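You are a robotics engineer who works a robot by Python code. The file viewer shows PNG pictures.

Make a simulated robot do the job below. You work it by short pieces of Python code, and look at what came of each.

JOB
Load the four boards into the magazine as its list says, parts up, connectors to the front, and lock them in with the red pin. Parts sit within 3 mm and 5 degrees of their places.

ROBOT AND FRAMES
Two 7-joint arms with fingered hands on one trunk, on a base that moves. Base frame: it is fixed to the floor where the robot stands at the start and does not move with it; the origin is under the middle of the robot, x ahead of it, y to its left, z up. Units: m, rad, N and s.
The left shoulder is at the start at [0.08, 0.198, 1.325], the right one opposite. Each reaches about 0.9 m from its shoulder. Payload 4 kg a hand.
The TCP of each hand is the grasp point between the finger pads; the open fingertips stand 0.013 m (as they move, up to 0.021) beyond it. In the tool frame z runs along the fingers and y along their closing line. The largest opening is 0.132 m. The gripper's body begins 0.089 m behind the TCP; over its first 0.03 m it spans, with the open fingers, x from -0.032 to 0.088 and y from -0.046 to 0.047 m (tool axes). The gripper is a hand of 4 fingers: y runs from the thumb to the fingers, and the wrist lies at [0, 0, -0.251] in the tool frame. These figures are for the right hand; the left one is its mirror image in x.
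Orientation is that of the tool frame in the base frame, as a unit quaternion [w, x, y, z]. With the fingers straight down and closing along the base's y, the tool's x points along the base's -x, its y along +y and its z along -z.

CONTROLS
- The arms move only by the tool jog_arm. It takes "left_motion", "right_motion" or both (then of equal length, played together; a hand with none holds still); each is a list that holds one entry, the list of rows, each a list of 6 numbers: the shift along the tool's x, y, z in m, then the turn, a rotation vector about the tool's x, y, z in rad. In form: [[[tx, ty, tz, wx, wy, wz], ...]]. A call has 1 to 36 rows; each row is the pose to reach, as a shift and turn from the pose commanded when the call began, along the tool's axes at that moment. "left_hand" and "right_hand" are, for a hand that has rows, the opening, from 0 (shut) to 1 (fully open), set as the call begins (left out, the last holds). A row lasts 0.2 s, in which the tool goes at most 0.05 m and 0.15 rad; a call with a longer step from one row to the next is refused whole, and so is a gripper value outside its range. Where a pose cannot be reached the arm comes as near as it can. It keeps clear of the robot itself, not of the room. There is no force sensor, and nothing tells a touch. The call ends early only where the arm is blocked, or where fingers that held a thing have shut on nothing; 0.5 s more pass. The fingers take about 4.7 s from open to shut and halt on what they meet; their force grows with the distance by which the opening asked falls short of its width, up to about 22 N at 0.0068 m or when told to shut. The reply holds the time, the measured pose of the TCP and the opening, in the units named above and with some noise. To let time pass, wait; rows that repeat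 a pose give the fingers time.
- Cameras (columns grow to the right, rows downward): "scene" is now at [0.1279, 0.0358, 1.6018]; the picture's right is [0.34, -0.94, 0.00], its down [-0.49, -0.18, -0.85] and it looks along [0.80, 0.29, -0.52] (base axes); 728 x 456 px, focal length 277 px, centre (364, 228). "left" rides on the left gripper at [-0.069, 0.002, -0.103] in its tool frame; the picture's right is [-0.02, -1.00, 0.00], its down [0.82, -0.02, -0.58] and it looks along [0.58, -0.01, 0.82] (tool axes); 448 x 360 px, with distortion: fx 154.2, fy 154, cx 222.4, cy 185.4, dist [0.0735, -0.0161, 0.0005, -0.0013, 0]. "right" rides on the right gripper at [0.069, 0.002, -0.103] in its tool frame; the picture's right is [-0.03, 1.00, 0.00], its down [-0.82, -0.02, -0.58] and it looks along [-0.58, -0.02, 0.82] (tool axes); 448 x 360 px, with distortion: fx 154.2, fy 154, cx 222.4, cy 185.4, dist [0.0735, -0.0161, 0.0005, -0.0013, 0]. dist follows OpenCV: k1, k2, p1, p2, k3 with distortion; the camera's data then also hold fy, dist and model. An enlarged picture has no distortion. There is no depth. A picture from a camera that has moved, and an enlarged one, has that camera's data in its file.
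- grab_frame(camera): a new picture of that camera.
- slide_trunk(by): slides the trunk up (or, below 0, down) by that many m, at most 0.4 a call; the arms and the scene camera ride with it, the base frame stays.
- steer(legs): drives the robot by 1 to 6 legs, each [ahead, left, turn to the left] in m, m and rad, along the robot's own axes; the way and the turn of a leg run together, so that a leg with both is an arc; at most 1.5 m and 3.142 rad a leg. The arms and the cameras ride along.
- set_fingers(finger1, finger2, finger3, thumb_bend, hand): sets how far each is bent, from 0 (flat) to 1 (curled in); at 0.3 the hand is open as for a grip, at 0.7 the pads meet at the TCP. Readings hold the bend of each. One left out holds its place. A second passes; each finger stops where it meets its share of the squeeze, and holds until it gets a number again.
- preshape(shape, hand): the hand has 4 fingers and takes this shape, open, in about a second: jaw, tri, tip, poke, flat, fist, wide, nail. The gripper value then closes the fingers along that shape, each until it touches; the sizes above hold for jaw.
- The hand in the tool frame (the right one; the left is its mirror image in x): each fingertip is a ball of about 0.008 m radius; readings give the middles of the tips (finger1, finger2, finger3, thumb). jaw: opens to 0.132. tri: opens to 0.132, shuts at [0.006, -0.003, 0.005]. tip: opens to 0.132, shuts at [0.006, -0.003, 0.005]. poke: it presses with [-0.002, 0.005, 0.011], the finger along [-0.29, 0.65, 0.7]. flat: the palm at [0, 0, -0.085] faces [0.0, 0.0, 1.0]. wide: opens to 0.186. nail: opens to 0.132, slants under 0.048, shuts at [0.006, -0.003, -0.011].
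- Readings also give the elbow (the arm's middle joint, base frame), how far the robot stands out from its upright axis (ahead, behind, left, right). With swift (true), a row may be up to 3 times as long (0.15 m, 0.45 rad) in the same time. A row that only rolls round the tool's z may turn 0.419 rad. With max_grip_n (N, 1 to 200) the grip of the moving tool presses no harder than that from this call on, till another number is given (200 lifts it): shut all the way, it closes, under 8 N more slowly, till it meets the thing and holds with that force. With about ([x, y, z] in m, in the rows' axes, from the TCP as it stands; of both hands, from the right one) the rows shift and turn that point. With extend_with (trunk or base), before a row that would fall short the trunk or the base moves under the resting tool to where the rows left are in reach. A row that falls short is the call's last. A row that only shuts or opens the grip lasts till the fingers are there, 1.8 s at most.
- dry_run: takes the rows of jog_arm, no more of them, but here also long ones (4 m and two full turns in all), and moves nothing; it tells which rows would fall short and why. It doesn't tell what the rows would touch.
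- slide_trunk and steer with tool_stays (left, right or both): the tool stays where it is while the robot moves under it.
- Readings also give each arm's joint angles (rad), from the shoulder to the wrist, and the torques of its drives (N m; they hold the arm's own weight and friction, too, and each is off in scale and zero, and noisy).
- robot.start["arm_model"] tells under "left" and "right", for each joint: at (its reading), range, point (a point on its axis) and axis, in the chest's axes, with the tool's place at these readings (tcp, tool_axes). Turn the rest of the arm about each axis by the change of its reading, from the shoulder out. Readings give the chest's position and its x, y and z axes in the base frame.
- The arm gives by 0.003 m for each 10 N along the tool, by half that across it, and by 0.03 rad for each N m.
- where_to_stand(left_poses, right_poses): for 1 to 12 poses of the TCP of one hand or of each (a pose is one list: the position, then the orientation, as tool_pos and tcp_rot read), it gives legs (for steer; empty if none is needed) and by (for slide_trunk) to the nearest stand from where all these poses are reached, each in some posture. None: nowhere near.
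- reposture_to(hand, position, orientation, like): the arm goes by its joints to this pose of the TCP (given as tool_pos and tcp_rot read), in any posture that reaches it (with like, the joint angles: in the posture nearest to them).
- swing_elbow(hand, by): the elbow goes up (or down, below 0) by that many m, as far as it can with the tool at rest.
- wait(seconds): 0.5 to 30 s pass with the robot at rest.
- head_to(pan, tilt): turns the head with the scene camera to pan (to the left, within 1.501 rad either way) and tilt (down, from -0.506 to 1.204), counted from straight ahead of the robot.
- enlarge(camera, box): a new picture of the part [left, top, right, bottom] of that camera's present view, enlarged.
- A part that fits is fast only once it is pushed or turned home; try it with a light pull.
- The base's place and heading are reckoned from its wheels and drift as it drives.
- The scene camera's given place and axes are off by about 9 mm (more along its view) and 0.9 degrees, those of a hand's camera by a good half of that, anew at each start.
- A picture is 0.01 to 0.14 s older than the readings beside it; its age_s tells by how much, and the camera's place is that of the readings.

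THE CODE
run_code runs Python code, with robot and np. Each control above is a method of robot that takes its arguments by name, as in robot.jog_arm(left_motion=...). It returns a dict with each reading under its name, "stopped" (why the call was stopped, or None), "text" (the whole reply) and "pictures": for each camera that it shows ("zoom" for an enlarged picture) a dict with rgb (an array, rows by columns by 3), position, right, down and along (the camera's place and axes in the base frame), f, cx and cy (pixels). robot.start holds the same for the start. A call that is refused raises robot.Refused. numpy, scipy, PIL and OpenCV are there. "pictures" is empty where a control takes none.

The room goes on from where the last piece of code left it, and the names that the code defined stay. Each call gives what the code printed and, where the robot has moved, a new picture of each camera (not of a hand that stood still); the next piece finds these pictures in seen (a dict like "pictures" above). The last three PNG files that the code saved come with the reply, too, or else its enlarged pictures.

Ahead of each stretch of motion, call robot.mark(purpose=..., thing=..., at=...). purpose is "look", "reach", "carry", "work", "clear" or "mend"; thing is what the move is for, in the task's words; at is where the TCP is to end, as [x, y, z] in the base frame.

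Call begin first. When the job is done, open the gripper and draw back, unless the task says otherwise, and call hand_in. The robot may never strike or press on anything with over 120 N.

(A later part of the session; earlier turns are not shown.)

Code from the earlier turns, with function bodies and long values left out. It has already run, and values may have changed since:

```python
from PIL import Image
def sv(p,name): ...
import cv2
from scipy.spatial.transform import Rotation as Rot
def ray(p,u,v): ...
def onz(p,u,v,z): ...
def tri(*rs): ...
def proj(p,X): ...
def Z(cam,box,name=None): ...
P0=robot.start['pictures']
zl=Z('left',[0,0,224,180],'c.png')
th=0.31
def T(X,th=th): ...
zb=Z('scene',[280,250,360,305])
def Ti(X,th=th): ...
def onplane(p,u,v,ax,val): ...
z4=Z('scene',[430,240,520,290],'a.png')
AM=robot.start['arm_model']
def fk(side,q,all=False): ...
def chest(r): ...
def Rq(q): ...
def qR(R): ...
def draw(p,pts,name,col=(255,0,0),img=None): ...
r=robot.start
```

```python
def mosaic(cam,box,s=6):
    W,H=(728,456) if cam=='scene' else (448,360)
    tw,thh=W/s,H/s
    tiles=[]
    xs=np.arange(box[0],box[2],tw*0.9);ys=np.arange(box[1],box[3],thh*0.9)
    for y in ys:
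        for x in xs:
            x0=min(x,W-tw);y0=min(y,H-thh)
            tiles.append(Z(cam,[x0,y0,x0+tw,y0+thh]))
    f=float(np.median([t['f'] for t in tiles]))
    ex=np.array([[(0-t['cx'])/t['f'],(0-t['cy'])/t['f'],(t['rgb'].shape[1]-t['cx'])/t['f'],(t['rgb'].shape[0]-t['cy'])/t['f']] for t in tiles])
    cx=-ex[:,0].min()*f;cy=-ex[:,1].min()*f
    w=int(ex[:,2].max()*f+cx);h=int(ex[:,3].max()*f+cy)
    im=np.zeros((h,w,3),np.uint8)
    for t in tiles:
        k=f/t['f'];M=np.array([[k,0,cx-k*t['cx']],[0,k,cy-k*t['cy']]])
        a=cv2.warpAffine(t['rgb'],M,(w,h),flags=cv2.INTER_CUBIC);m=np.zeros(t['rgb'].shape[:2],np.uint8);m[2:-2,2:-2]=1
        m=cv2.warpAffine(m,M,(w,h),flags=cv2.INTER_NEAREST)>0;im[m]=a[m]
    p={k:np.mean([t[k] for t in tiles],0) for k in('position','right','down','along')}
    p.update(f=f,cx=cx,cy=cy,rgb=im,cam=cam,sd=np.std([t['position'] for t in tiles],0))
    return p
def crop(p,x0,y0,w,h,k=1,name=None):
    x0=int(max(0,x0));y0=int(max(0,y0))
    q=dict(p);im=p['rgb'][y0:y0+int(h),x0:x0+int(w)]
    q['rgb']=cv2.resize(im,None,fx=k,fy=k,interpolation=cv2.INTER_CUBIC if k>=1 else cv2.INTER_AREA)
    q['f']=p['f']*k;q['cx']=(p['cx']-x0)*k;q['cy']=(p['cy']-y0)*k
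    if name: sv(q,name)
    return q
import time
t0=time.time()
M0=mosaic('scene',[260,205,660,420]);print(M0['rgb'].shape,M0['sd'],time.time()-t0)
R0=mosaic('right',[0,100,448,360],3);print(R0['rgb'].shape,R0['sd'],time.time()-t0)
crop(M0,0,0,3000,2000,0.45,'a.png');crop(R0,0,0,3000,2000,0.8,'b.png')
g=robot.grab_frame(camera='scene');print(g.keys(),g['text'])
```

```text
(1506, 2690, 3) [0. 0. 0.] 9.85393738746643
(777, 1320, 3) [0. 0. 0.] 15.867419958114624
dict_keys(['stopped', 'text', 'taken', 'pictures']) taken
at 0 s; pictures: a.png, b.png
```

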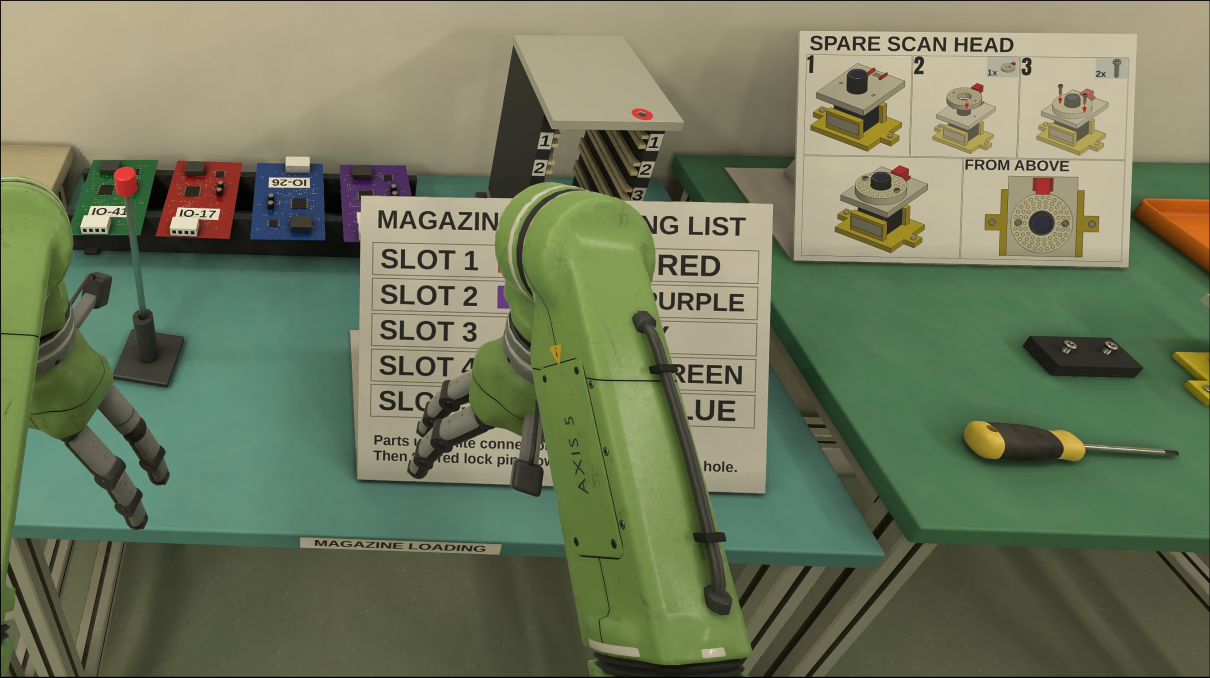

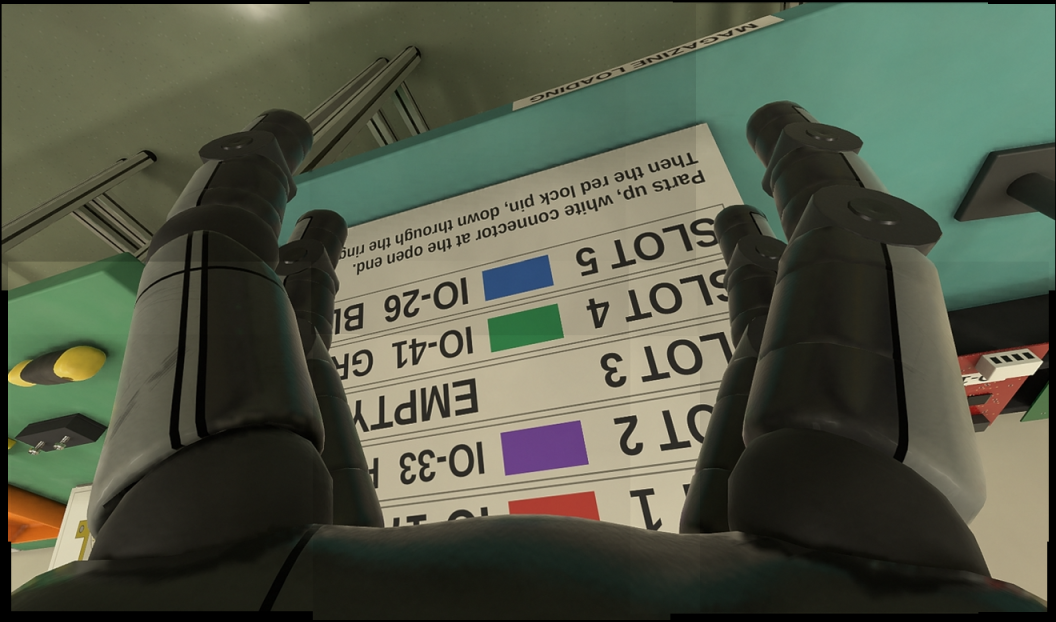

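```python
from scipy.spatial.transform import Slerp
def Rz(a): return Rot.from_rotvec([0,0,a]).as_matrix()
def Ry(a): return Rot.from_rotvec([0,a,0]).as_matrix()
def Rx(a): return Rot.from_rotvec([a,0,0]).as_matrix()
DOWN=np.diag([-1.,1,-1])
cmd={s:(np.array(robot.start[s+'_tool_pos']),DOWN.copy()) for s in('left','right')}
last=robot.start
def path(start,wps,v=0.045,w=0.135,sm=2.0,n=None):
    ps=[start]+list(wps)
    d=[max(np.linalg.norm(b[0]-a[0])/(b[2] if len(b)>2 else v),Rot.from_matrix(a[1].T@b[1]).magnitude()/w,1e-3) for a,b in zip(ps[:-1],ps[1:])]
    s=np.r_[0,np.cumsum(d)];N=n or int(np.ceil(s[-1]+sm-1e-6));N=max(N,1)
    s=s/s[-1]*max(N-sm,1e-3)
    sl=Slerp(s,Rot.from_matrix([p[1] for p in ps]));PP=np.array([p[0] for p in ps])
    out=[]
    for k in range(1,N+1):
        ts=np.clip(k-np.linspace(0,sm,21),0,s[-1])
        out.append((np.array([np.interp(ts,s,PP[:,i]).mean() for i in range(3)]),sl(ts).mean().as_matrix()))
    out[-1]=(np.array(ps[-1][0],float),ps[-1][1])
    return out
def rows(start,poses):
    p0,R0_=start
    return [[float(x) for x in np.r_[R0_.T@(p-p0),Rot.from_matrix(R0_.T@R).as_rotvec()]] for p,R in poses]
def meas(side,r=None):
    r=r or last; return np.array(r[side+'_tool_pos']),Rq(r[side+'_tcp_rot'])
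def report(r,sides):
    print('t',r['t'],'stopped',r['stopped'],'chest',r['chest position'],'base',r['robot x, y, heading'])
    extra=[l for l in r['text'].split('\n') if l.split(':')[0] not in robot.start]
    if extra: print(extra)
    for s in sides:
        p,R=meas(s,r)
        print(s,'T',T(p),'err mm',(T(p-cmd[s][0])*1e3).round(1),'rot',T(Rot.from_matrix(R@cmd[s][1].T).as_rotvec()).round(3),'gap',r[s+'_finger_gap'],r[s+'_bend'],'\n  q',r[s+'_joint angles'],'tau',r[s+'_joint torques'],'elbow',T(r[s+'_elbow']))
LOG=[]
def go(left=None,right=None,dry=False,v=0.045,w=0.135,sm=2.0,hold=0,**kw):
    global last
    W={s:x for s,x in(('left',left),('right',right)) if x is not None}
    N=max(len(path(cmd[s],x,v,w,sm)) for s,x in W.items())
    PS={s:path(cmd[s],x,v,w,sm,N) for s,x in W.items()}
    args={s+'_motion':[rows(cmd[s],PS[s]+[PS[s][-1]]*hold)] for s in W}
    if dry:
        r=robot.dry_run(**args);print(N,r['text']);return r
    r=robot.jog_arm(**args,**kw);last=r
    for s in W: cmd[s]=PS[s][-1]
    LOG.append((dict(cmd),{k:x for k,x in r.items() if k!='pictures'}))
    report(r,W);return r
def TP(p,R,v=None): # table-frame pose -> base
    return (Ti(p,th),Rz(th)@R)+((v,) if v else ())
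wp=[(cmd['right'][0]+[0.0,0,0.165],Rz(np.pi/2)@DOWN)]
go(right=wp,dry=True)
LEVL=np.array([[0,1,0],[0,0,1],[1,0,0]],float).T  # columns x=left,y=up,z=ahead
bu,bv,dz=0.19,-0.28,0.10
for n,p in [('red',(0.875,0.13,0.875)),('green',(0.875,0.265,0.875)),('pre1',(0.72,-0.37,1.04)),('pre5',(0.72,-0.37,0.866)),('in5',(0.89,-0.37,0.866))]:
    pr=np.array(p)-[bu,bv,-dz]
    print(n,robot.dry_run(left_motion=[rows(cmd['left'],[(np.array([0.65,0.3,1.05]),LEVL),(pr,Ry(0.1)@LEVL)])])['text'])
```

```text
14 right hand would fall short: row 13, 14 (row 13: joint 3, 4, 6 at its end (1 is at the shoulder); short by 0.012 m and 0.105 rad; the last pose is in reach with the trunk moved by 0.05 m; with extend_with the robot looks for a place from which the rows are in reach)
right fingertips at the last pose, as now bent (base frame): [[0.454, -0.036, 1.147], [0.454, 0.0, 1.147], [0.602, -0.001, 1.147], [0.602, -0.037, 1.147]]
red every row is in reach
left fingertips at the last pose, as now bent (base frame): [[0.696, 0.391, 1.049], [0.696, 0.427, 1.049], [0.682, 0.428, 0.901], [0.682, 0.392, 0.901]]
green every row is in reach
left fingertips at the last pose, as now bent (base frame): [[0.696, 0.526, 1.049], [0.696, 0.562, 1.049], [0.682, 0.563, 0.902], [0.682, 0.527, 0.902]]
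pre1 left hand would fall short: row 2 (row 2: the arm would meet the other arm; short by 0.141 m and 0.035 rad; the last pose is in reach with the trunk moved by -0.25 m; with extend_with the robot looks for a place from which the rows are in reach)
left fingertips at the last pose, as now bent (base frame): [[0.541, -0.109, 1.213], [0.541, -0.073, 1.213], [0.526, -0.073, 1.066], [0.526, -0.109, 1.065]]
pre5 every row is in reach
left fingertips at the last pose, as now bent (base frame): [[0.541, -0.109, 1.039], [0.541, -0.073, 1.039], [0.526, -0.072, 0.892], [0.526, -0.108, 0.891]]
in5 left hand would fall short: row 2 (row 2: the arm would meet the other arm; short by 0.172 m and 0.052 rad; the last pose is in reach with the trunk moved by 0.05 m; with extend_with the robot looks for a place from which the rows are in reach)
left fingertips at the last pose, as now bent (base frame): [[0.711, -0.109, 1.039], [0.711, -0.073, 1.039], [0.696, -0.072, 0.892], [0.696, -0.108, 0.892]]
at 0 s; pictures: scene
```

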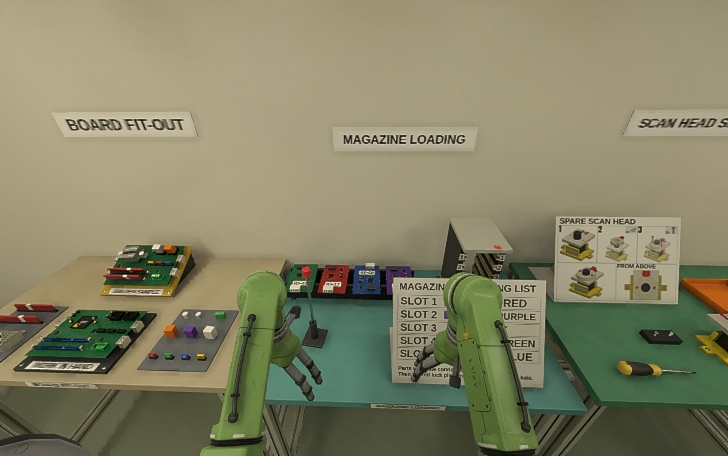

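```python
wp=[(cmd['right'][0]+[0.015,0.015,0.145],Rz(np.pi/2)@DOWN)]
r=go(right=wp,dry=True)
if 'every row is in reach' in r['text']:
    bu,bv=0.18,-0.28
    robot.mark(purpose='reach',thing='list card in front of the magazine',at=[float(x) for x in Ti([0.735,-0.28,1.13])])
    go(right=wp)
    d=Ti([bu,bv,0]);al=Rz(-th/2)@d/np.sinc(th/2/np.pi)
    r=robot.steer(legs=[[float(al[0]),float(al[1]),th]]);last=r;print(r['text'])
    r=robot.head_to(pan=0.0,tilt=0.85);last=r;print(r['text'])
```

```text
14 every row is in reach
right fingertips at the last pose, as now bent (base frame): [[0.469, -0.021, 1.127], [0.469, 0.015, 1.127], [0.617, 0.014, 1.127], [0.617, -0.022, 1.127]]
t 3.4 stopped None chest [0.0029, -0.0001, 1.3284] base [0.0027, -0.0028, -0.003]
["right joints allow a turn about the tool's z of: [3.84, -2.094]"]
right T [ 0.5171 -0.1682  1.1312] err mm [-0.5 -0.5 -1. ] rot [-0.004  0.003  0.   ] gap 0.1319 [0.3, 0.3, 0.3, 0.3] 
  q [-0.398, 0.45, 1.508, 0.096, 1.854, 2.848, -0.888] tau [0.04, 13.09, 12.86, 5.74, -0.04, 0.07, 0.08] elbow [ 0.2296 -0.1918  1.2743]
t: 6.2
left_tool_pos: [0.5484, 0.2361, 0.9873]
left_tcp_rot: [0.0, -0.157, 0.988, 0.0]
left_finger_gap: 0.1318
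left_shape: jaw
left_bend: [0.3, 0.3, 0.3, 0.3]
left_fingertips: [[-0.0182, 0.0727, 0.0052], [0.0179, 0.074, 0.005], [0.0174, -0.0744, 0.0047], [-0.0179, -0.0744, 0.0042]]
left_joint angles: [0.379, -0.6, 1.635, 0.998, 1.199, -2.758, 2.391]
left_joint torques: [-0.53, 7.26, 11.81, 5.05, 0.16, -0.18, -0.02]
left_elbow: [0.3251, 0.0518, 1.1344]
right_tool_pos: [0.7759, -0.0397, 1.1316]
right_tcp_rot: [0.001, 0.81, -0.587, -0.001]
right_finger_gap: 0.1319
right_shape: jaw
right_bend: [0.3, 0.3, 0.3, 0.3]
right_fingertips: [[0.0172, 0.075, 0.0051], [-0.0177, 0.0738, 0.004], [-0.0185, -0.0742, 0.0046], [0.0178, -0.0747, 0.0054]]
right_joint angles: [-0.398, 0.445, 1.513, 0.099, 1.855, 2.85, -0.887]
right_joint torques: [-0.09, 13.1, 12.85, 5.88, -0.04, 0.04, 0.0]
right_elbow: [0.5549, -0.2298, 1.2734]
trunk travel left (down, up): [-0.738, 0.102]
robot x, y, heading: [0.2567, -0.2097, 0.314]
stands out: [0.628, 0.275, 0.413, 0.286]
chest position: [0.2594, -0.2041, 1.3279]
chest axes: [[0.9507, 0.3102, -0.0031], [-0.3102, 0.9507, -0.0002], [0.0029, 0.0012, 1.0]]
head pan, tilt: [0.349, 0.55]
t: 7.4
left_tool_pos: [0.5478, 0.2366, 0.9863]
left_tcp_rot: [0.0, -0.157, 0.988, 0.0]
left_finger_gap: 0.1318
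left_shape: jaw
left_bend: [0.3, 0.3, 0.3, 0.3]
left_fingertips: [[-0.0182, 0.0727, 0.0052], [0.0179, 0.074, 0.005], [0.0174, -0.0744, 0.0047], [-0.0179, -0.0744, 0.0042]]
left_joint angles: [0.379, -0.599, 1.634, 0.998, 1.199, -2.758, 2.391]
left_joint torques: [-0.8, 7.48, 11.53, 5.05, 0.09, -0.11, 0.01]
left_elbow: [0.3251, 0.0518, 1.1344]
right_tool_pos: [0.7743, -0.0393, 1.1314]
right_tcp_rot: [0.002, 0.81, -0.587, -0.001]
right_finger_gap: 0.1319
right_shape: jaw
right_bend: [0.3, 0.3, 0.3, 0.3]
right_fingertips: [[0.0172, 0.075, 0.0051], [-0.0177, 0.0738, 0.004], [-0.0185, -0.0742, 0.0046], [0.0178, -0.0747, 0.0054]]
right_joint angles: [-0.398, 0.447, 1.511, 0.099, 1.857, 2.85, -0.887]
right_joint torques: [0.48, 13.45, 12.99, 5.91, 0.03, -0.02, 0.0]
right_elbow: [0.5549, -0.2298, 1.2734]
trunk travel left (down, up): [-0.738, 0.102]
robot x, y, heading: [0.2566, -0.2097, 0.314]
stands out: [0.627, 0.275, 0.414, 0.285]
chest position: [0.259, -0.2034, 1.3283]
chest axes: [[0.9506, 0.3104, -0.0023], [-0.3104, 0.9506, -0.0008], [0.0019, 0.0015, 1.0]]
head pan, tilt: [-0.002, 0.852]
at 7 s; pictures: scene, right, left
```

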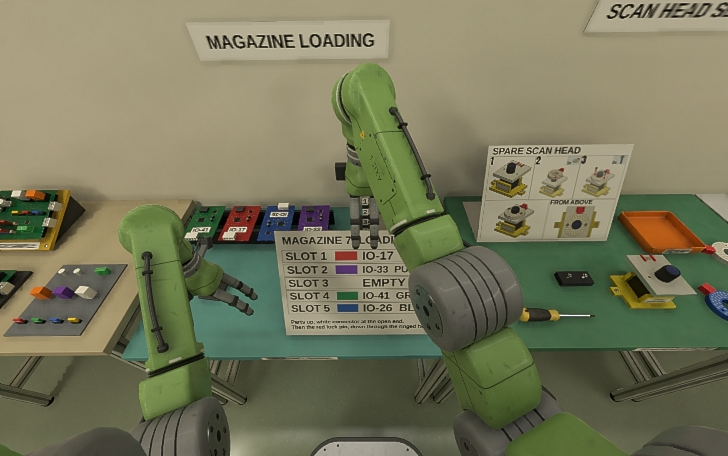

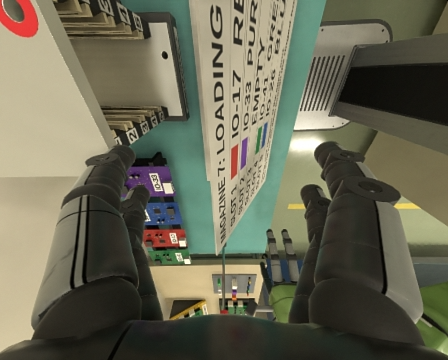

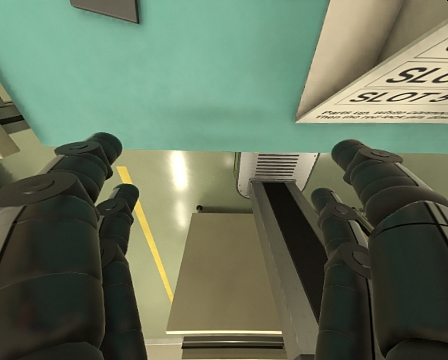

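```python
r1=last
M1=mosaic('scene',[170,130,660,370]);R1=mosaic('right',[0,0,448,330],4);L1=mosaic('left',[0,0,448,200],3)
print(M1['rgb'].shape,R1['rgb'].shape,L1['rgb'].shape)
crop(M1,0,0,4000,2000,0.45,'a.png');crop(R1,0,0,3000,2000,0.75,'b.png');crop(L1,0,0,3000,2000,0.9,'c.png')
```

```text
(1688, 3349, 3) (1420, 1766, 3) (665, 1310, 3)
at 7 s; pictures: a.png, b.png, c.png
```

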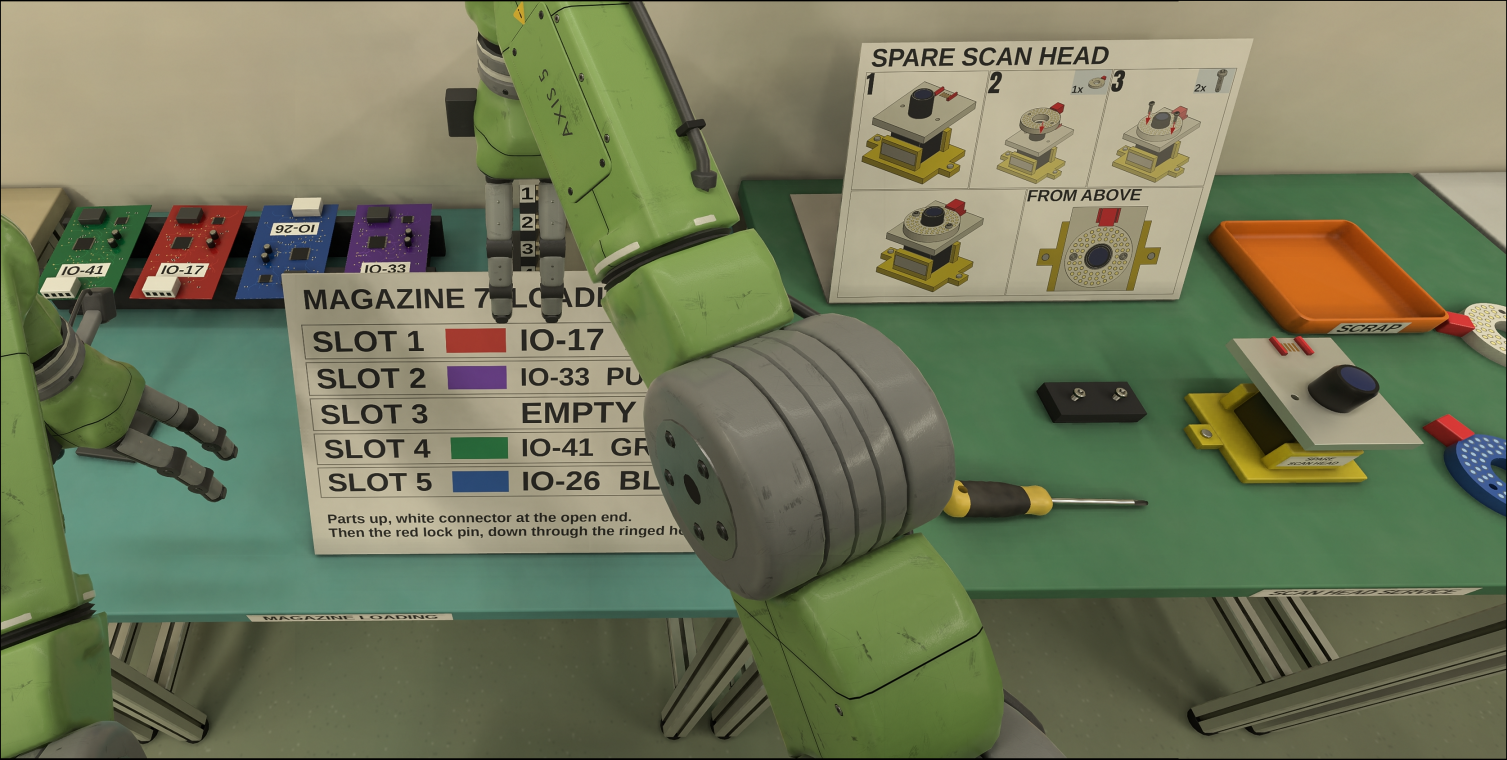

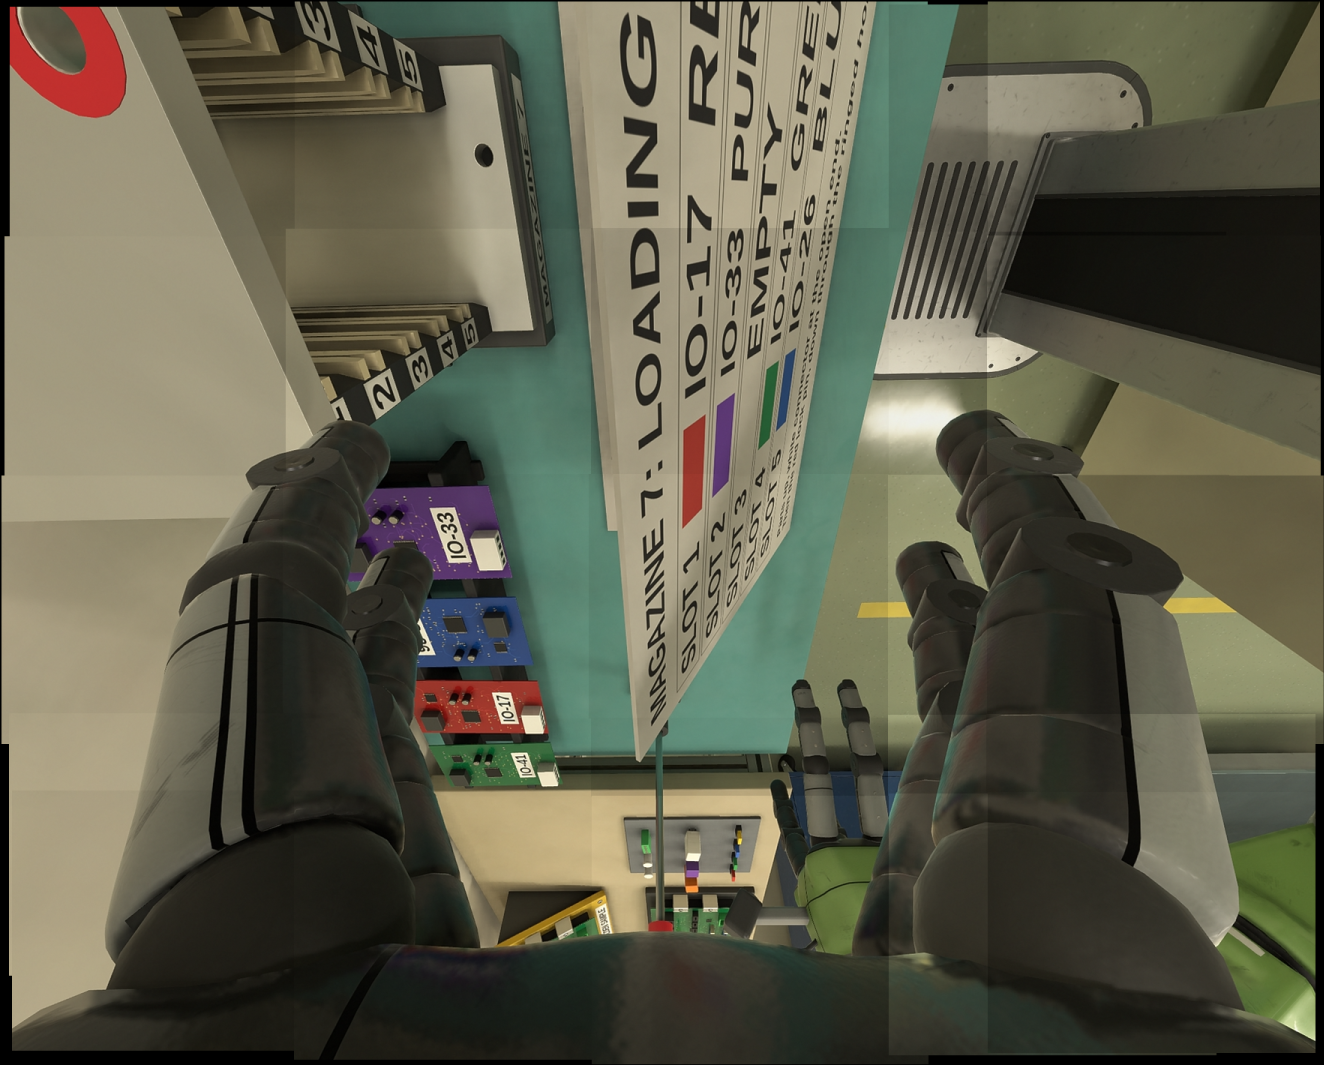

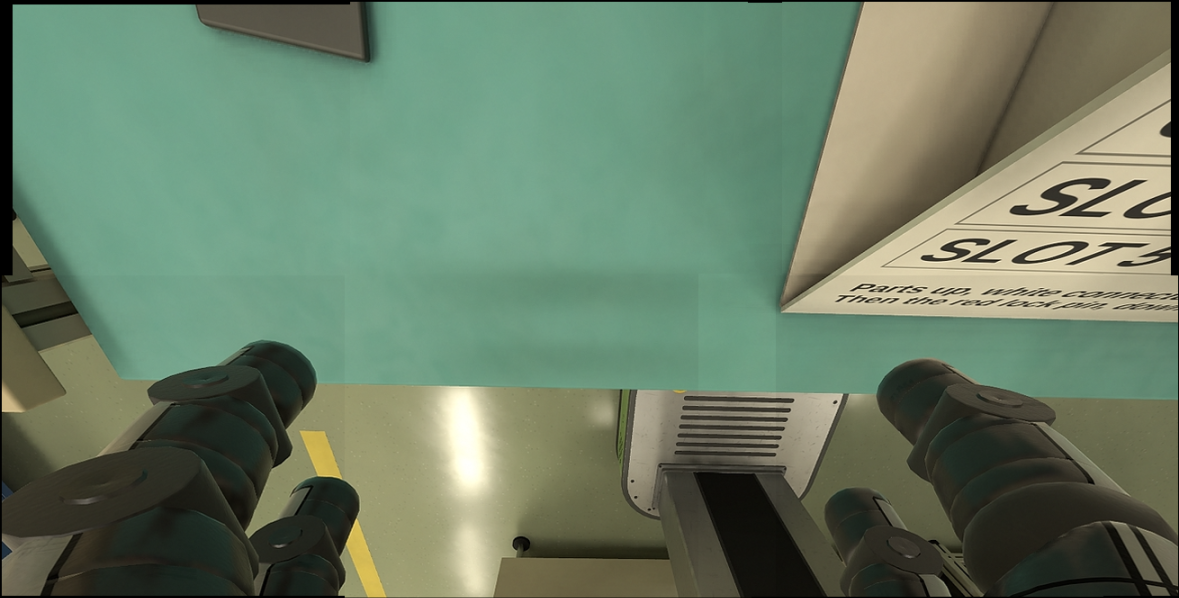

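```python
from scipy.optimize import least_squares
def light(p,k=1,**kw):
    q={n:p[n] for n in('position','right','down','along')};q.update(f=p['f']*k,cx=p['cx']*k,cy=p['cy']*k,**kw);return q
V={'M0':light(M0,.45,cam='scene',st=0),'R0':light(R0,.8,cam='right',st=0),'L0':light(zl,1,cam='left',st=0),
   'M1':light(M1,.45,cam='scene',st=1),'R1':light(R1,.75,cam='right',st=1),'L1':light(L1,.9,cam='left',st=1)}
O={'M0':dict(cTL=(361,196),cBL=(357,479),pTL=(497,286),pBL=(497,308),rFL=(157,236),rFR=(231,239),rBR=(242,163),rBL=(178,161),bFL=(251,240),bFR=(325,241),bBR=(323,165),bBL=(257,163),gBL=(93,159),gBR=(158,160),gFR=(141,235),uBL=(340,165),uBR=(406,166),uFL=(344,242),lTL=(300,537),lTR=(501,544),nTL=(800,30),nTR=(1137,34),nBL=(794,260),nBR=(1128,267),hole=(642,114),pb=(169,385),bp=(350,331)),
'M1':dict(cTL=(282,273),cBL=(315,554),pTL=(447,366),pBL=(448,389),pTR=(506,366),pBR=(507,389),sTL=(452,471),sBL=(453,492),sTR=(508,471),sBR=(509,492),rFL=(130,298),rFR=(212,299),rBR=(248,206),rBL=(175,205),bFL=(235,299),bBL=(265,205),bBR=(339,205),gBL=(79,206),gBR=(152,205),uBL=(358,204),uBR=(432,204),lTL=(247,616),lTR=(452,614),nTL=(862,43),nTR=(1254,38),nBL=(829,302),nBR=(1179,299)),
'R1':dict(cTL=(639,760),cBL=(790,531),bp=(608,531),pTL=(713,497),pBL=(727,483),pTR=(718,403),pBR=(734,393),sTL=(777,431),sBL=(786,422),sTR=(785,355),sBR=(795,348),uFL=(512,578),bFR=(516,597),bFL=(532,666),rFR=(537,681),rFL=(549,734),gFR=(552,744),hole=(53,35)),
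'R0':dict(cBL=(708,123),pTL=(588,465),pBL=(581,420),pTR=(505,475),pBR=(500,433),sTL=(553,285),sBL=(547,255),sTR=(486,300),sBR=(482,272),lTL=(783,21),lTR=(513,111),pb=(987,153)),
'L1':dict(cBL=(783,313),pb=(367,60),tc=(121,378)),'L0':dict(tc=(220,237))}
def tipsw(r,s): p,R=meas(s,r); return [p+R@np.array(t) for t in r[s+'_fingertips']]
print('R1',proj(V['R1'],tipsw(r1,'right')),'\nL1',proj(V['L1'],tipsw(r1,'left')),'\nM1',proj(V['M1'],tipsw(r1,'left')+tipsw(r1,'right')),'\nM0',proj(V['M0'],tipsw(robot.start,'left')+tipsw(robot.start,'right')),'\nR1-left',proj(V['R1'],tipsw(r1,'left')))
```

```text
R1 [[959.0727 455.0722]
 [915.6547 570.5234]
 [400.4106 582.4974]
 [351.3106 467.6333]] 
L1 [[323.0072 400.1466]
 [355.6342 503.972 ]
 [813.0091 512.0693]
 [856.316  414.6581]] 
M1 [[ 64.2737 443.946 ]
 [ 45.3343 482.8121]
 [221.3862 482.0458]
 [231.9391 443.6735]
 [550.3992 308.8205]
 [504.5659 306.759 ]
 [506.2132 176.6682]
 [546.8322 176.9081]] 
M0 [[ 15.2328 406.3268]
 [-12.185  441.6665]
 [139.5699 501.0436]
 [160.1157 460.5062]
 [410.4348 453.0579]
 [419.8762 417.0914]
 [596.2192 473.1157]
 [596.4231 516.4366]] 
R1-left [[777.4592 785.6347]
 [813.7656 785.8535]
 [842.7777 689.7411]
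 [799.5564 691.1388]]
at 7 s; pictures: none, as the robot has not moved
```

```python
tl,tr=tipsw(r1,'left'),tipsw(r1,'right');tl0,tr0=tipsw(robot.start,'left'),tipsw(robot.start,'right')
KN=[('R1',tr[0],(972,448)),('R1',tr[1],(926,570)),('R1',tr[2],(404,572)),('R1',tr[3],(354,457)),
    ('L1',tl[0],(277,380)),('L1',tl[1],(327,508)),('L1',tl[2],(857,520)),('L1',tl[3],(916,398)),
    ('M1',tl[2],(218,492)),('M1',tl[3],(229,451)),('M1',tr[0],(554,311)),('M1',tr[1],(502,312)),
    ('M0',tl0[2],(136,518)),('M0',tl0[3],(159,475)),('M0',tr0[0],(418,467)),('R1',tl[2],(847,688)),('R1',tl[3],(801,688))]
CAMS=['scene','left','right']
def adj(p,e,dr=None):
    R=np.stack([p['right'],p['down'],p['along']],1);U,_,Vt=np.linalg.svd(R);R=U@Vt
    o=np.array(p['position'])+R@e[:3];R=R@Rot.from_rotvec(e[3:6]).as_matrix()
    if dr is not None: o=Rz(dr[2])@o+[dr[0],dr[1],0];R=Rz(dr[2])@R
    q=dict(p);q.update(position=o,right=R[:,0],down=R[:,1],along=R[:,2]);return q
def BA(V,O,KN,ref,extra=None,sig=1.2):
    names=sorted({n for v in O for n in O[v] if sum(n in O[w] for w in O)>1})
    X0=np.array([tri(*[ray(V[v],*O[v][n]) for v in O if n in O[v]])[0] for n in names])
    sts=sorted({V[v]['st'] for v in V}-{ref});vs=list(V)
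    def un(x):
        E={c:x[6*i:6*i+6] for i,c in enumerate(CAMS)};k=18
        D={s:x[k+3*i:k+3*i+3] for i,s in enumerate(sts)};k+=3*len(sts)
        N={v:x[k+6*i:k+6*i+6] for i,v in enumerate(vs)};k+=6*len(vs)
        return E,D,N,dict(zip(names,x[k:].reshape(-1,3)))
    def res(x,show=False):
        E,D,N,X=un(x);out=[]
        for v in O:
            p=adj(V[v],E[V[v]['cam']]+N[v],D.get(V[v]['st']));ns=[n for n in O[v] if n in X]
            if not ns: continue
            e=proj(p,np.array([X[n] for n in ns]))-np.array([O[v][n] for n in ns]);out.append(e.ravel()/V[v].get('sig',sig))
            if show: print(v,'rms',np.sqrt((e**2).mean()).round(2),{n:x.round(1).tolist() for n,x in zip(ns,e) if np.abs(x).max()>2.5})
        for v,Xk,uv in KN:
            p=adj(V[v],E[V[v]['cam']]+(N[v] if np.linalg.norm(Xk-V[v]['position'])>0.2 else 0));o,d=ray(p,*uv);e=np.cross(Xk-o,d);out.append(e/0.0015)
            if show: print(v,'tip mm',(np.linalg.norm(e)*1e3).round(1),end='; ')
        for c in CAMS: out.append(E[c]/(np.array([.008,.008,.025,.012,.012,.012])*(1 if c=='scene' else .6)))
        for s in D: out.append(D[s]/[.01,.01,.015])
        for v in N: out.append(N[v]/[.0006,.0006,.0006,.0015,.0015,.0015])
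        if extra: out.append(np.array(extra(X)))
        return np.concatenate(out)
    x0=np.r_[np.zeros(18+3*len(sts)+6*len(vs)),X0.ravel()]
    s=least_squares(res,x0,x_scale=0.01,loss='soft_l1',f_scale=2);res(s.x,True);print()
    return un(s.x)
def ex(X):
    b=[n for n in X if n[0] in 'rbgu' and n[1:] in('FL','FR','BL','BR')];z=np.mean([X[n][2] for n in b])
    return [(X[n][2]-z)/0.0005 for n in b]+[(X[a][2]-X[c][2])/0.0005 for a,c in(('lTL','lTR'),('nTL','nTR'),('nBL','nBR'))]
E,D,N,X=BA(V,O,KN,1,ex)
print(E,D)
for n in X: print(n,T(X[n]))
```

```text
M0 rms 0.47 {}
M1 rms 0.44 {}
R1 rms 0.5 {}
R0 rms 0.42 {}
L1 rms 0.4 {}
L0 rms 0.45 {}
R1 tip mm 0.4; R1 tip mm 1.7; R1 tip mm 0.4; R1 tip mm 0.9; L1 tip mm 0.9; L1 tip mm 0.6; L1 tip mm 1.2; L1 tip mm 0.6; M1 tip mm 1.0; M1 tip mm 1.1; M1 tip mm 2.2; M1 tip mm 2.2; M0 tip mm 1.4; M0 tip mm 0.3; M0 tip mm 2.0; R1 tip mm 0.8; R1 tip mm 1.4; 
{'scene': array([ 0.004 ,  0.0027,  0.0132,  0.0083, -0.0061,  0.0067]), 'left': array([-0.0015,  0.0001,  0.0197, -0.0007, -0.0032,  0.0027]), 'right': array([-0.0023,  0.0023,  0.0014, -0.0008,  0.0005, -0.0069])} {0: array([-0.0043,  0.003 ,  0.0053])}
bBL [1.0306 0.0798 0.8735]
bBR [ 1.0297 -0.02    0.8735]
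bFL [0.8695 0.0772 0.8735]
bFR [ 0.87   -0.0231  0.8735]
bp [ 0.7817 -0.0554  0.8046]
cBL [ 0.5893 -0.0566  0.8098]
cTL [ 0.7416 -0.0554  1.0659]
gBL [1.0307 0.3312 0.8735]
gBR [1.0318 0.2321 0.8735]
gFR [0.8698 0.2257 0.8737]
hole [ 0.8318 -0.3655  1.1147]
lTL [0.5354 0.0022 0.7957]
lTR [ 0.537  -0.1977  0.7957]
nBL [ 0.8711 -0.6342  0.8614]
nBR [ 0.8745 -1.0531  0.8614]
nTL [ 1.0178 -0.6312  1.1221]
nTR [ 1.0218 -1.0498  1.1221]
pBL [ 0.6841 -0.1983  0.9673]
pBR [ 0.6841 -0.2536  0.9672]
pTL [ 0.6952 -0.1992  0.9884]
pTR [ 0.6956 -0.2542  0.9874]
pb [0.6928 0.1618 0.804 ]
rBL [1.0312 0.201  0.8735]
rBR [1.0292 0.1025 0.8735]
rFL [0.8702 0.2041 0.8736]
rFR [0.8689 0.104  0.8735]
sBL [ 0.6266 -0.1993  0.8711]
sBR [ 0.6277 -0.2539  0.8703]
sTL [ 0.6382 -0.1996  0.8915]
sTR [ 0.6393 -0.2537  0.8897]
tc [0.5349 0.3684 0.8012]
uBL [ 1.031  -0.0455  0.8735]
uBR [ 1.0311 -0.1447  0.8735]
uFL [ 0.8692 -0.0479  0.8735]
at 7 s; pictures: none, as the robot has not moved
```

```python
def C(p,cam=None,st=None): return adj(p,E[cam or p['cam']],D.get(p.get('st',st)))
cM0=adj(V['M0'],E['scene']+N['M0'],D[0]);cR1=adj(V['R1'],E['right']+N['R1'])
def rayplane(r,p,a,b):
    o,d1=ray(p,*a);_,d2=ray(p,*b);n=np.cross(d1,d2);return r[0]+r[1]*((o-r[0])@n)/(r[1]@n)
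for q in [(554,121),(683,122)]: print('roof front',T(rayplane(ray(cM0,*q),cR1,(133,10),(333,420))))
for z in (0.82,0.83): print('floor',[T(onz(cR1,*q,z)) for q in [(493,64),(534,331),(484,155),(445,103),(487,307)]])
print('card TR',T(onz(cM0,773,204,1.066)),'BR',T(onz(cM0,766,493,0.808)))
print('green table',[T(onz(cM0,*q,0.855)) for q in [(917,530),(674,157),(965,445),(1178,460),(1025,345),(1142,372)]])
CARD_R=Ry(np.radians(15))@Rz(np.pi/2)@DOWN
print(CARD_R[:,2])
def resync(r,sides=('left','right')):
    for s in sides: cmd[s]=meas(s,r)
def yawof(r): return np.arctan2(r['chest axes'][0][1],r['chest axes'][0][0])
h1=yawof(r1);print(h1)
cmd['left']=(meas('left',r1)[0],Rz(h1)@DOWN);cmd['right']=(meas('right',r1)[0]+[0.0005,0,0.0007],Rz(h1+np.pi/2)@DOWN)
wpc=[TP([0.729,-0.272,1.075],CARD_R),TP([0.728,-0.272,1.044],CARD_R,0.015)]
go(right=wpc,dry=True,v=0.02,w=0.05)
```

```text
roof front [ 0.8009 -0.2601  1.1248]
roof front [ 0.8187 -0.4045  1.1143]
floor [array([ 0.8258, -0.4122,  0.82  ]), array([ 0.8252, -0.2584,  0.82  ]), array([ 0.8411, -0.3686,  0.82  ]), array([ 0.8603, -0.3948,  0.82  ]), array([ 0.8591, -0.2764,  0.82  ])]
floor [array([ 0.8235, -0.4104,  0.83  ]), array([ 0.8228, -0.2603,  0.83  ]), array([ 0.8383, -0.3679,  0.83  ]), array([ 0.8571, -0.3935,  0.83  ]), array([ 0.8559, -0.2779,  0.83  ])]
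card TR [ 0.7444 -0.4777  1.066 ] BR [ 0.5925 -0.4778  0.808 ]
green table [array([ 0.5364, -0.5718,  0.855 ]), array([ 1.0914, -0.5694,  0.855 ]), array([ 0.6235, -0.6766,  0.855 ]), array([ 0.616 , -0.8772,  0.855 ]), array([ 0.7517, -0.8345,  0.855 ]), array([ 0.7197, -0.9355,  0.855 ])]
[-0.2588  0.     -0.9659]
0.3156156620387663
10 right hand would fall short: row 5, 6, 7 (row 5: joint 4, 6 at its end (1 is at the shoulder); short by 0.009 m and 0.052 rad; another posture of the arm reaches the last pose; with extend_with the robot looks for a place from which the rows are in reach)
right fingertips at the last pose, as now bent (base frame): [[0.711, -0.078, 1.059], [0.7, -0.044, 1.059], [0.836, 0.0, 1.02], [0.847, -0.035, 1.02]]
at 7 s; pictures: scene
```

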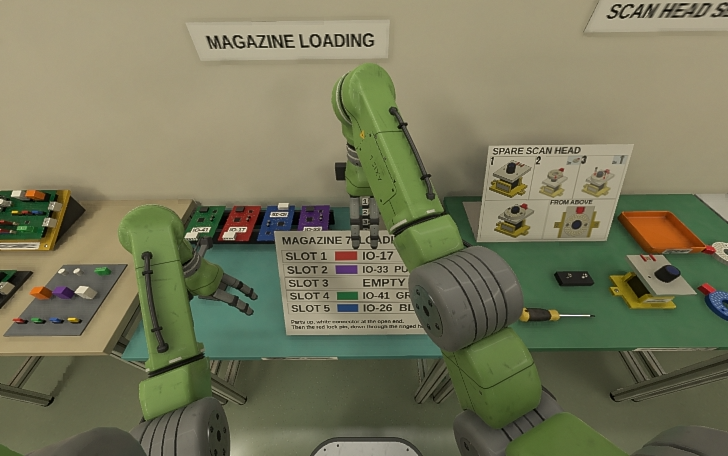

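```python
CARD_R=Ry(np.radians(11))@Rz(np.pi/2)@DOWN
wpc=[TP([0.727,-0.270,1.085],Ry(np.radians(3))@Rz(np.pi/2)@DOWN),TP([0.730,-0.268,1.044],CARD_R,0.015)]
r=go(right=wpc,dry=True,v=0.012,w=0.05)
if 'every row is in reach' in r['text']:
    robot.mark(purpose='reach',thing='list card in front of the magazine',at=[float(x) for x in wpc[-1][0]])
    go(right=wpc,v=0.012,w=0.05,right_hand=0.35)
    Z('right',[130,60,320,250],'a.png');Z('scene',[300,160,440,270],'b.png')
```

```text
9 every row is in reach
right fingertips at the last pose, as now bent (base frame): [[0.711, -0.074, 1.054], [0.7, -0.04, 1.054], [0.838, 0.005, 1.025], [0.849, -0.03, 1.025]]
t 10.4 stopped None chest [0.2589, -0.2035, 1.3283] base [0.2566, -0.2097, 0.314]
["right joints allow a turn about the tool's z of: [3.84, -2.269]"]
right T [ 0.7275 -0.2694  1.045 ] err mm [-2.5 -1.4  1. ] rot [ 0.001  0.004 -0.001] gap 0.0458 [0.56, 0.56, 0.56, 0.56] 
  q [-0.368, 0.522, 1.161, 0.187, 1.976, 2.808, -0.841] tau [0.43, 15.16, 13.2, 6.04, 0.09, 0.08, 0.0] elbow [ 0.4903 -0.381   1.2379]
at 10 s; pictures: scene, right, a.png, b.png
```

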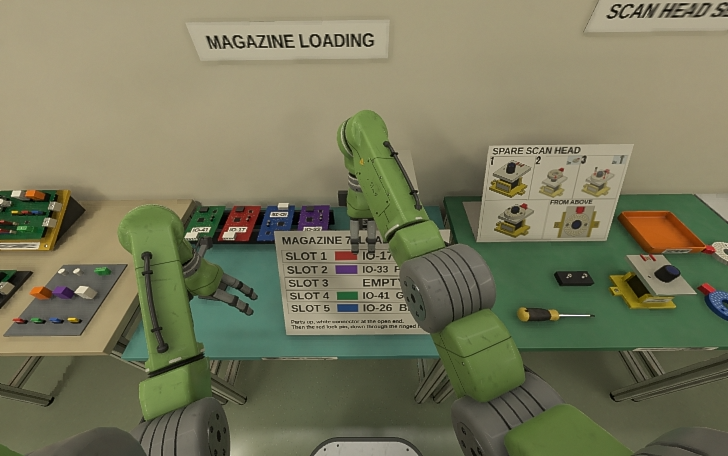

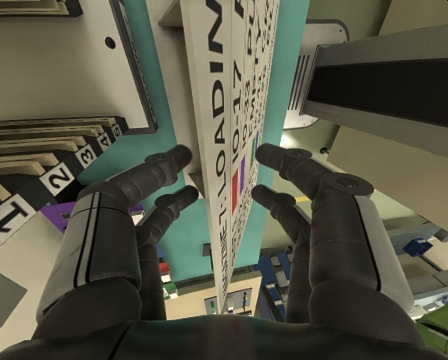

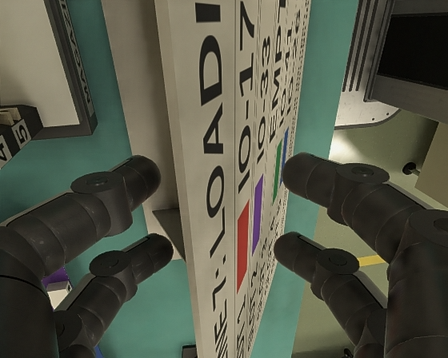

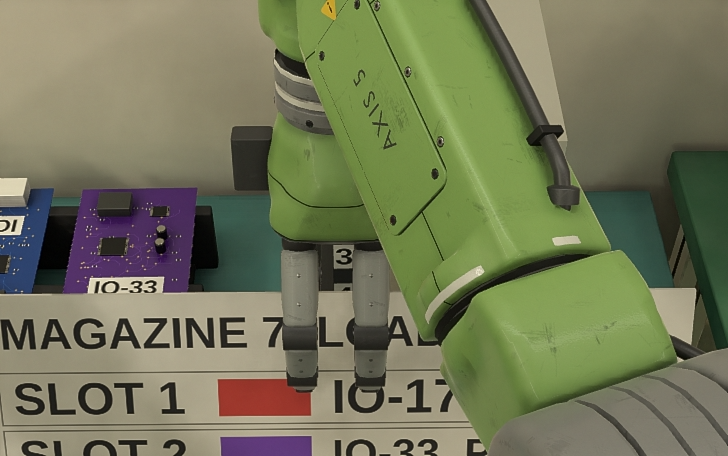

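```python
def grip(side,val,n=1,**kw):
    global last
    r=robot.jog_arm(**{side+'_motion':[[[0.]*6]*n],side+'_hand':val},**kw);last=r;report(r,[side]);print('  tips',r[side+'_fingertips']);return r
pre=Z('scene',[265,220,465,345])
R2=mosaic('right',[0,0,220,260],4);r2=last
grip('right',0.0)
Z('right',[160,110,290,215],'a.png');post=Z('scene',[265,220,465,345],'b.png')
```

```text
t 12.7 stopped None chest [0.2594, -0.2032, 1.3283] base [0.2566, -0.2097, 0.314]
["right joints allow a turn about the tool's z of: [3.84, -2.269]"]
right T [ 0.7276 -0.2704  1.0437] err mm [-2.4 -2.4 -0.3] rot [0.001 0.007 0.001] gap 0.0013 [0.71, 0.71, 0.7, 0.69] 
  q [-0.368, 0.525, 1.157, 0.182, 1.976, 2.808, -0.841] tau [0.61, 16.15, 14.55, 6.39, 0.06, 0.12, -0.05] elbow [ 0.493  -0.3828  1.2371]
  tips [[0.0183, 0.0062, 0.0041], [-0.0175, 0.0056, 0.0025], [-0.0175, -0.0066, 0.005], [0.019, -0.0081, 0.004]]
at 13 s; pictures: scene, right, a.png, b.png
```

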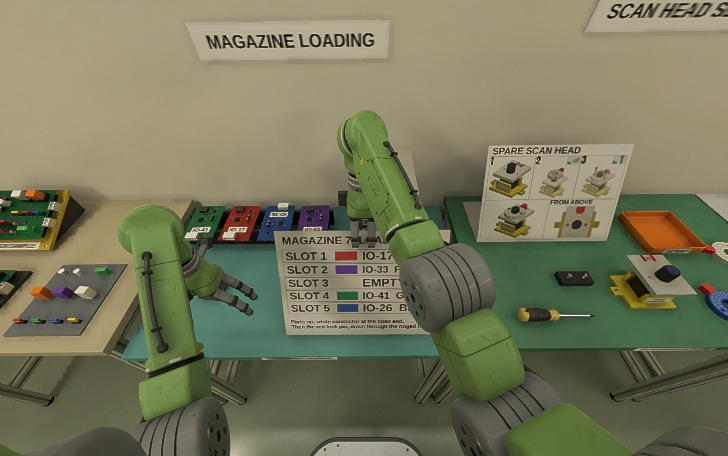

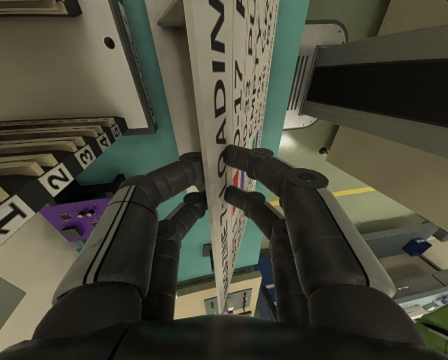

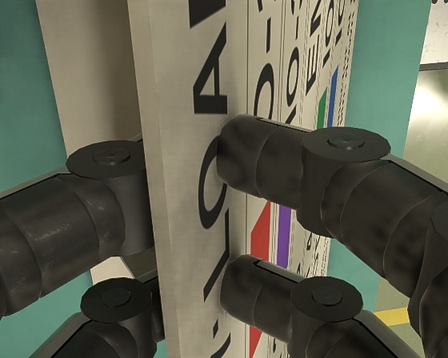

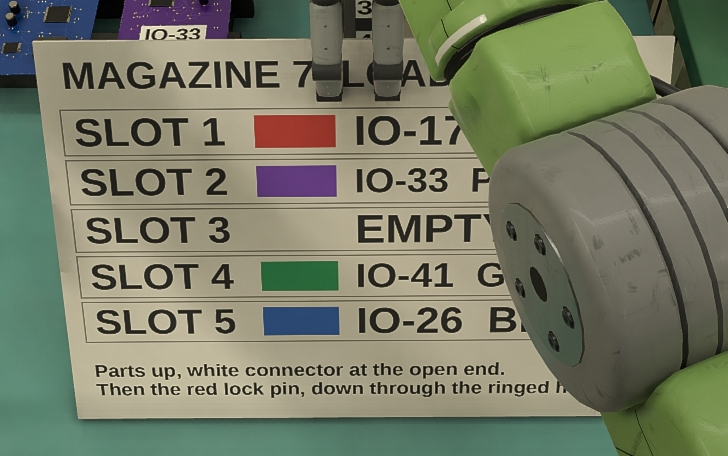

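```python
def shift(a,b,box):
    x0,y0,x1,y1=box
    g=lambda p:cv2.cvtColor(p['rgb'],cv2.COLOR_RGB2GRAY).astype(np.float32)[y0:y1,x0:x1]
    return np.round(cv2.phaseCorrelate(g(a),g(b),cv2.createHanningWindow((x1-x0,y1-y0),cv2.CV_32F))[0],2)
BX=[(10,0,110,36),(40,50,290,150),(70,300,400,430)]
print([shift(pre,post,b) for b in BX])
card_pose=cmd['right']
robot.mark(purpose='carry',thing='list card, out of the way of the magazine',at=[float(x) for x in Ti([0.42,-0.9,1.05])])
go(right=[(card_pose[0]+[0,0,0.010],card_pose[1])],v=0.004,sm=1)
post2=Z('scene',[265,220,465,345],'b.png');Z('right',[160,110,290,215],'a.png')
print([shift(pre,post2,b) for b in BX],last['right_fingertips'])
```

```text
[array([-0.06, -0.03]), array([-0.1 ,  0.16]), array([-0.09,  0.27])]
t 13.7 stopped None chest [0.2593, -0.2033, 1.3283] base [0.2566, -0.2097, 0.314]
["right joints allow a turn about the tool's z of: [3.84, -2.269]"]
right T [ 0.7289 -0.27    1.0528] err mm [-1.1 -2.  -1.2] rot [0.002 0.006 0.001] gap 0.0013 [0.71, 0.71, 0.71, 0.69] 
  q [-0.368, 0.545, 1.176, 0.15, 1.963, 2.82, -0.853] tau [0.44, 16.39, 14.14, 6.55, 0.1, 0.17, 0.01] elbow [ 0.4968 -0.3801  1.2464]
[array([-0.09,  0.03]), array([ -1.89, -10.3 ]), array([  1.09, -22.55])] [[0.0183, 0.0062, 0.0041], [-0.0175, 0.0056, 0.0025], [-0.0175, -0.0066, 0.005], [0.0185, -0.0066, 0.0039]]
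at 14 s; pictures: scene, right, b.png, a.png
```

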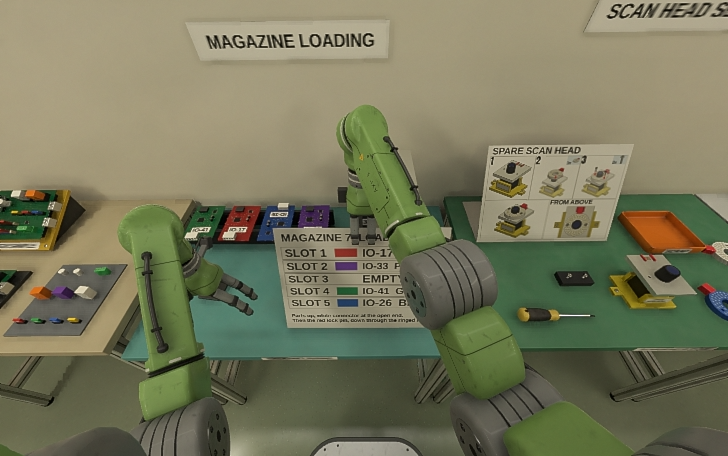

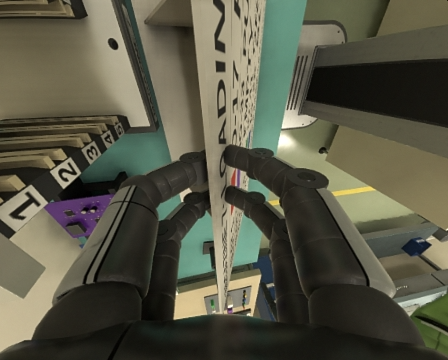

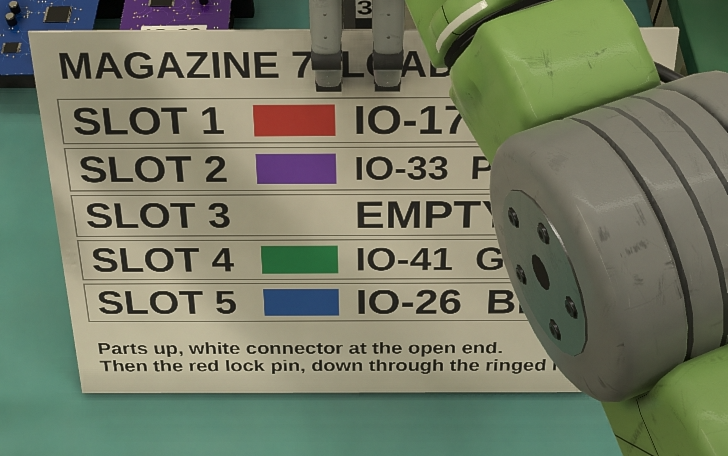

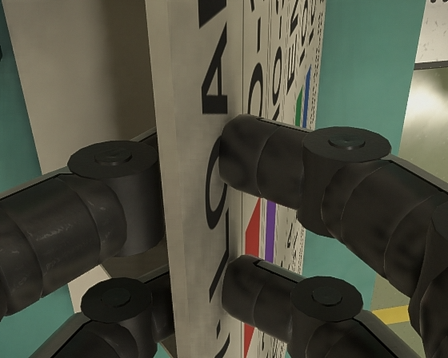

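```python
def planar(side='right'):
    g=np.linspace
    q2,q3,q4=np.meshgrid(g(-1.1,2.12,130),g(-0.42,1.63,70),g(0.06,2.53,90),indexing='ij')
    q2,q3,q4=q2.ravel(),q3.ravel(),q4.ravel()
    e=lambda a:np.exp(1j*a)
    el=e(q2)*(-0.168j)+e(q2+q3)*(0.0364-0.168j);w=el+e(q2+q3+q4)*(-0.0354-0.3052j)
    return np.stack([q2,q3,q4],1),el,w,q2+q3+q4-np.pi/2
PQ,PE,PW,PF=planar()
def elev(r,dz):
    m=np.abs(PW-(r+1j*dz))<0.006
    return (np.degrees(PF[m].min()).round(0),np.degrees(PF[m].max()).round(0)) if m.any() else None
for dz in (-0.4,-0.3,-0.2,-0.1,0,0.05,0.1,0.15):
    print(dz,[(r_,tuple(map(int,elev(r_,dz))) if elev(r_,dz) else None) for r_ in (0.2,0.3,0.35,0.4,0.45,0.5,0.55,0.6)])
```

```text
-0.4 [(0.2, (-34, -7)), (0.3, (-33, -4)), (0.35, (-30, -4)), (0.4, (-28, -7)), (0.45, (-28, -11)), (0.5, (-42, -20)), (0.55, None), (0.6, None)]
-0.3 [(0.2, (-5, 12)), (0.3, (-12, 15)), (0.35, (-13, 15)), (0.4, (-16, 12)), (0.45, (-15, 9)), (0.5, (-15, 4)), (0.55, (-20, -5)), (0.6, None)]
-0.2 [(0.2, (14, 32)), (0.3, (7, 34)), (0.35, (6, 33)), (0.4, (3, 30)), (0.45, (-4, 27)), (0.5, (-4, 22)), (0.55, (-6, 14)), (0.6, (-22, 3))]
-0.1 [(0.2, (32, 56)), (0.3, (27, 55)), (0.35, (25, 52)), (0.4, (20, 48)), (0.45, (14, 43)), (0.5, (10, 37)), (0.55, (6, 29)), (0.6, (2, 20))]
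0 [(0.2, (47, 84)), (0.3, (46, 76)), (0.35, (41, 70)), (0.4, (37, 63)), (0.45, (29, 57)), (0.5, (20, 50)), (0.55, (19, 41)), (0.6, (13, 31))]
0.05 [(0.2, (61, 98)), (0.3, (55, 85)), (0.35, (50, 77)), (0.4, (44, 70)), (0.45, (34, 62)), (0.5, (26, 55)), (0.55, (23, 46)), (0.6, (17, 35))]
0.1 [(0.2, (74, 110)), (0.3, (62, 92)), (0.35, (57, 84)), (0.4, (49, 76)), (0.45, (40, 68)), (0.5, (31, 59)), (0.55, (28, 50)), (0.6, (21, 39))]
0.15 [(0.2, (84, 117)), (0.3, (70, 98)), (0.35, (62, 89)), (0.4, (53, 80)), (0.45, (42, 72)), (0.5, (36, 63)), (0.55, (31, 53)), (0.6, (24, 40))]
at 14 s; pictures: none, as the robot has not moved
```

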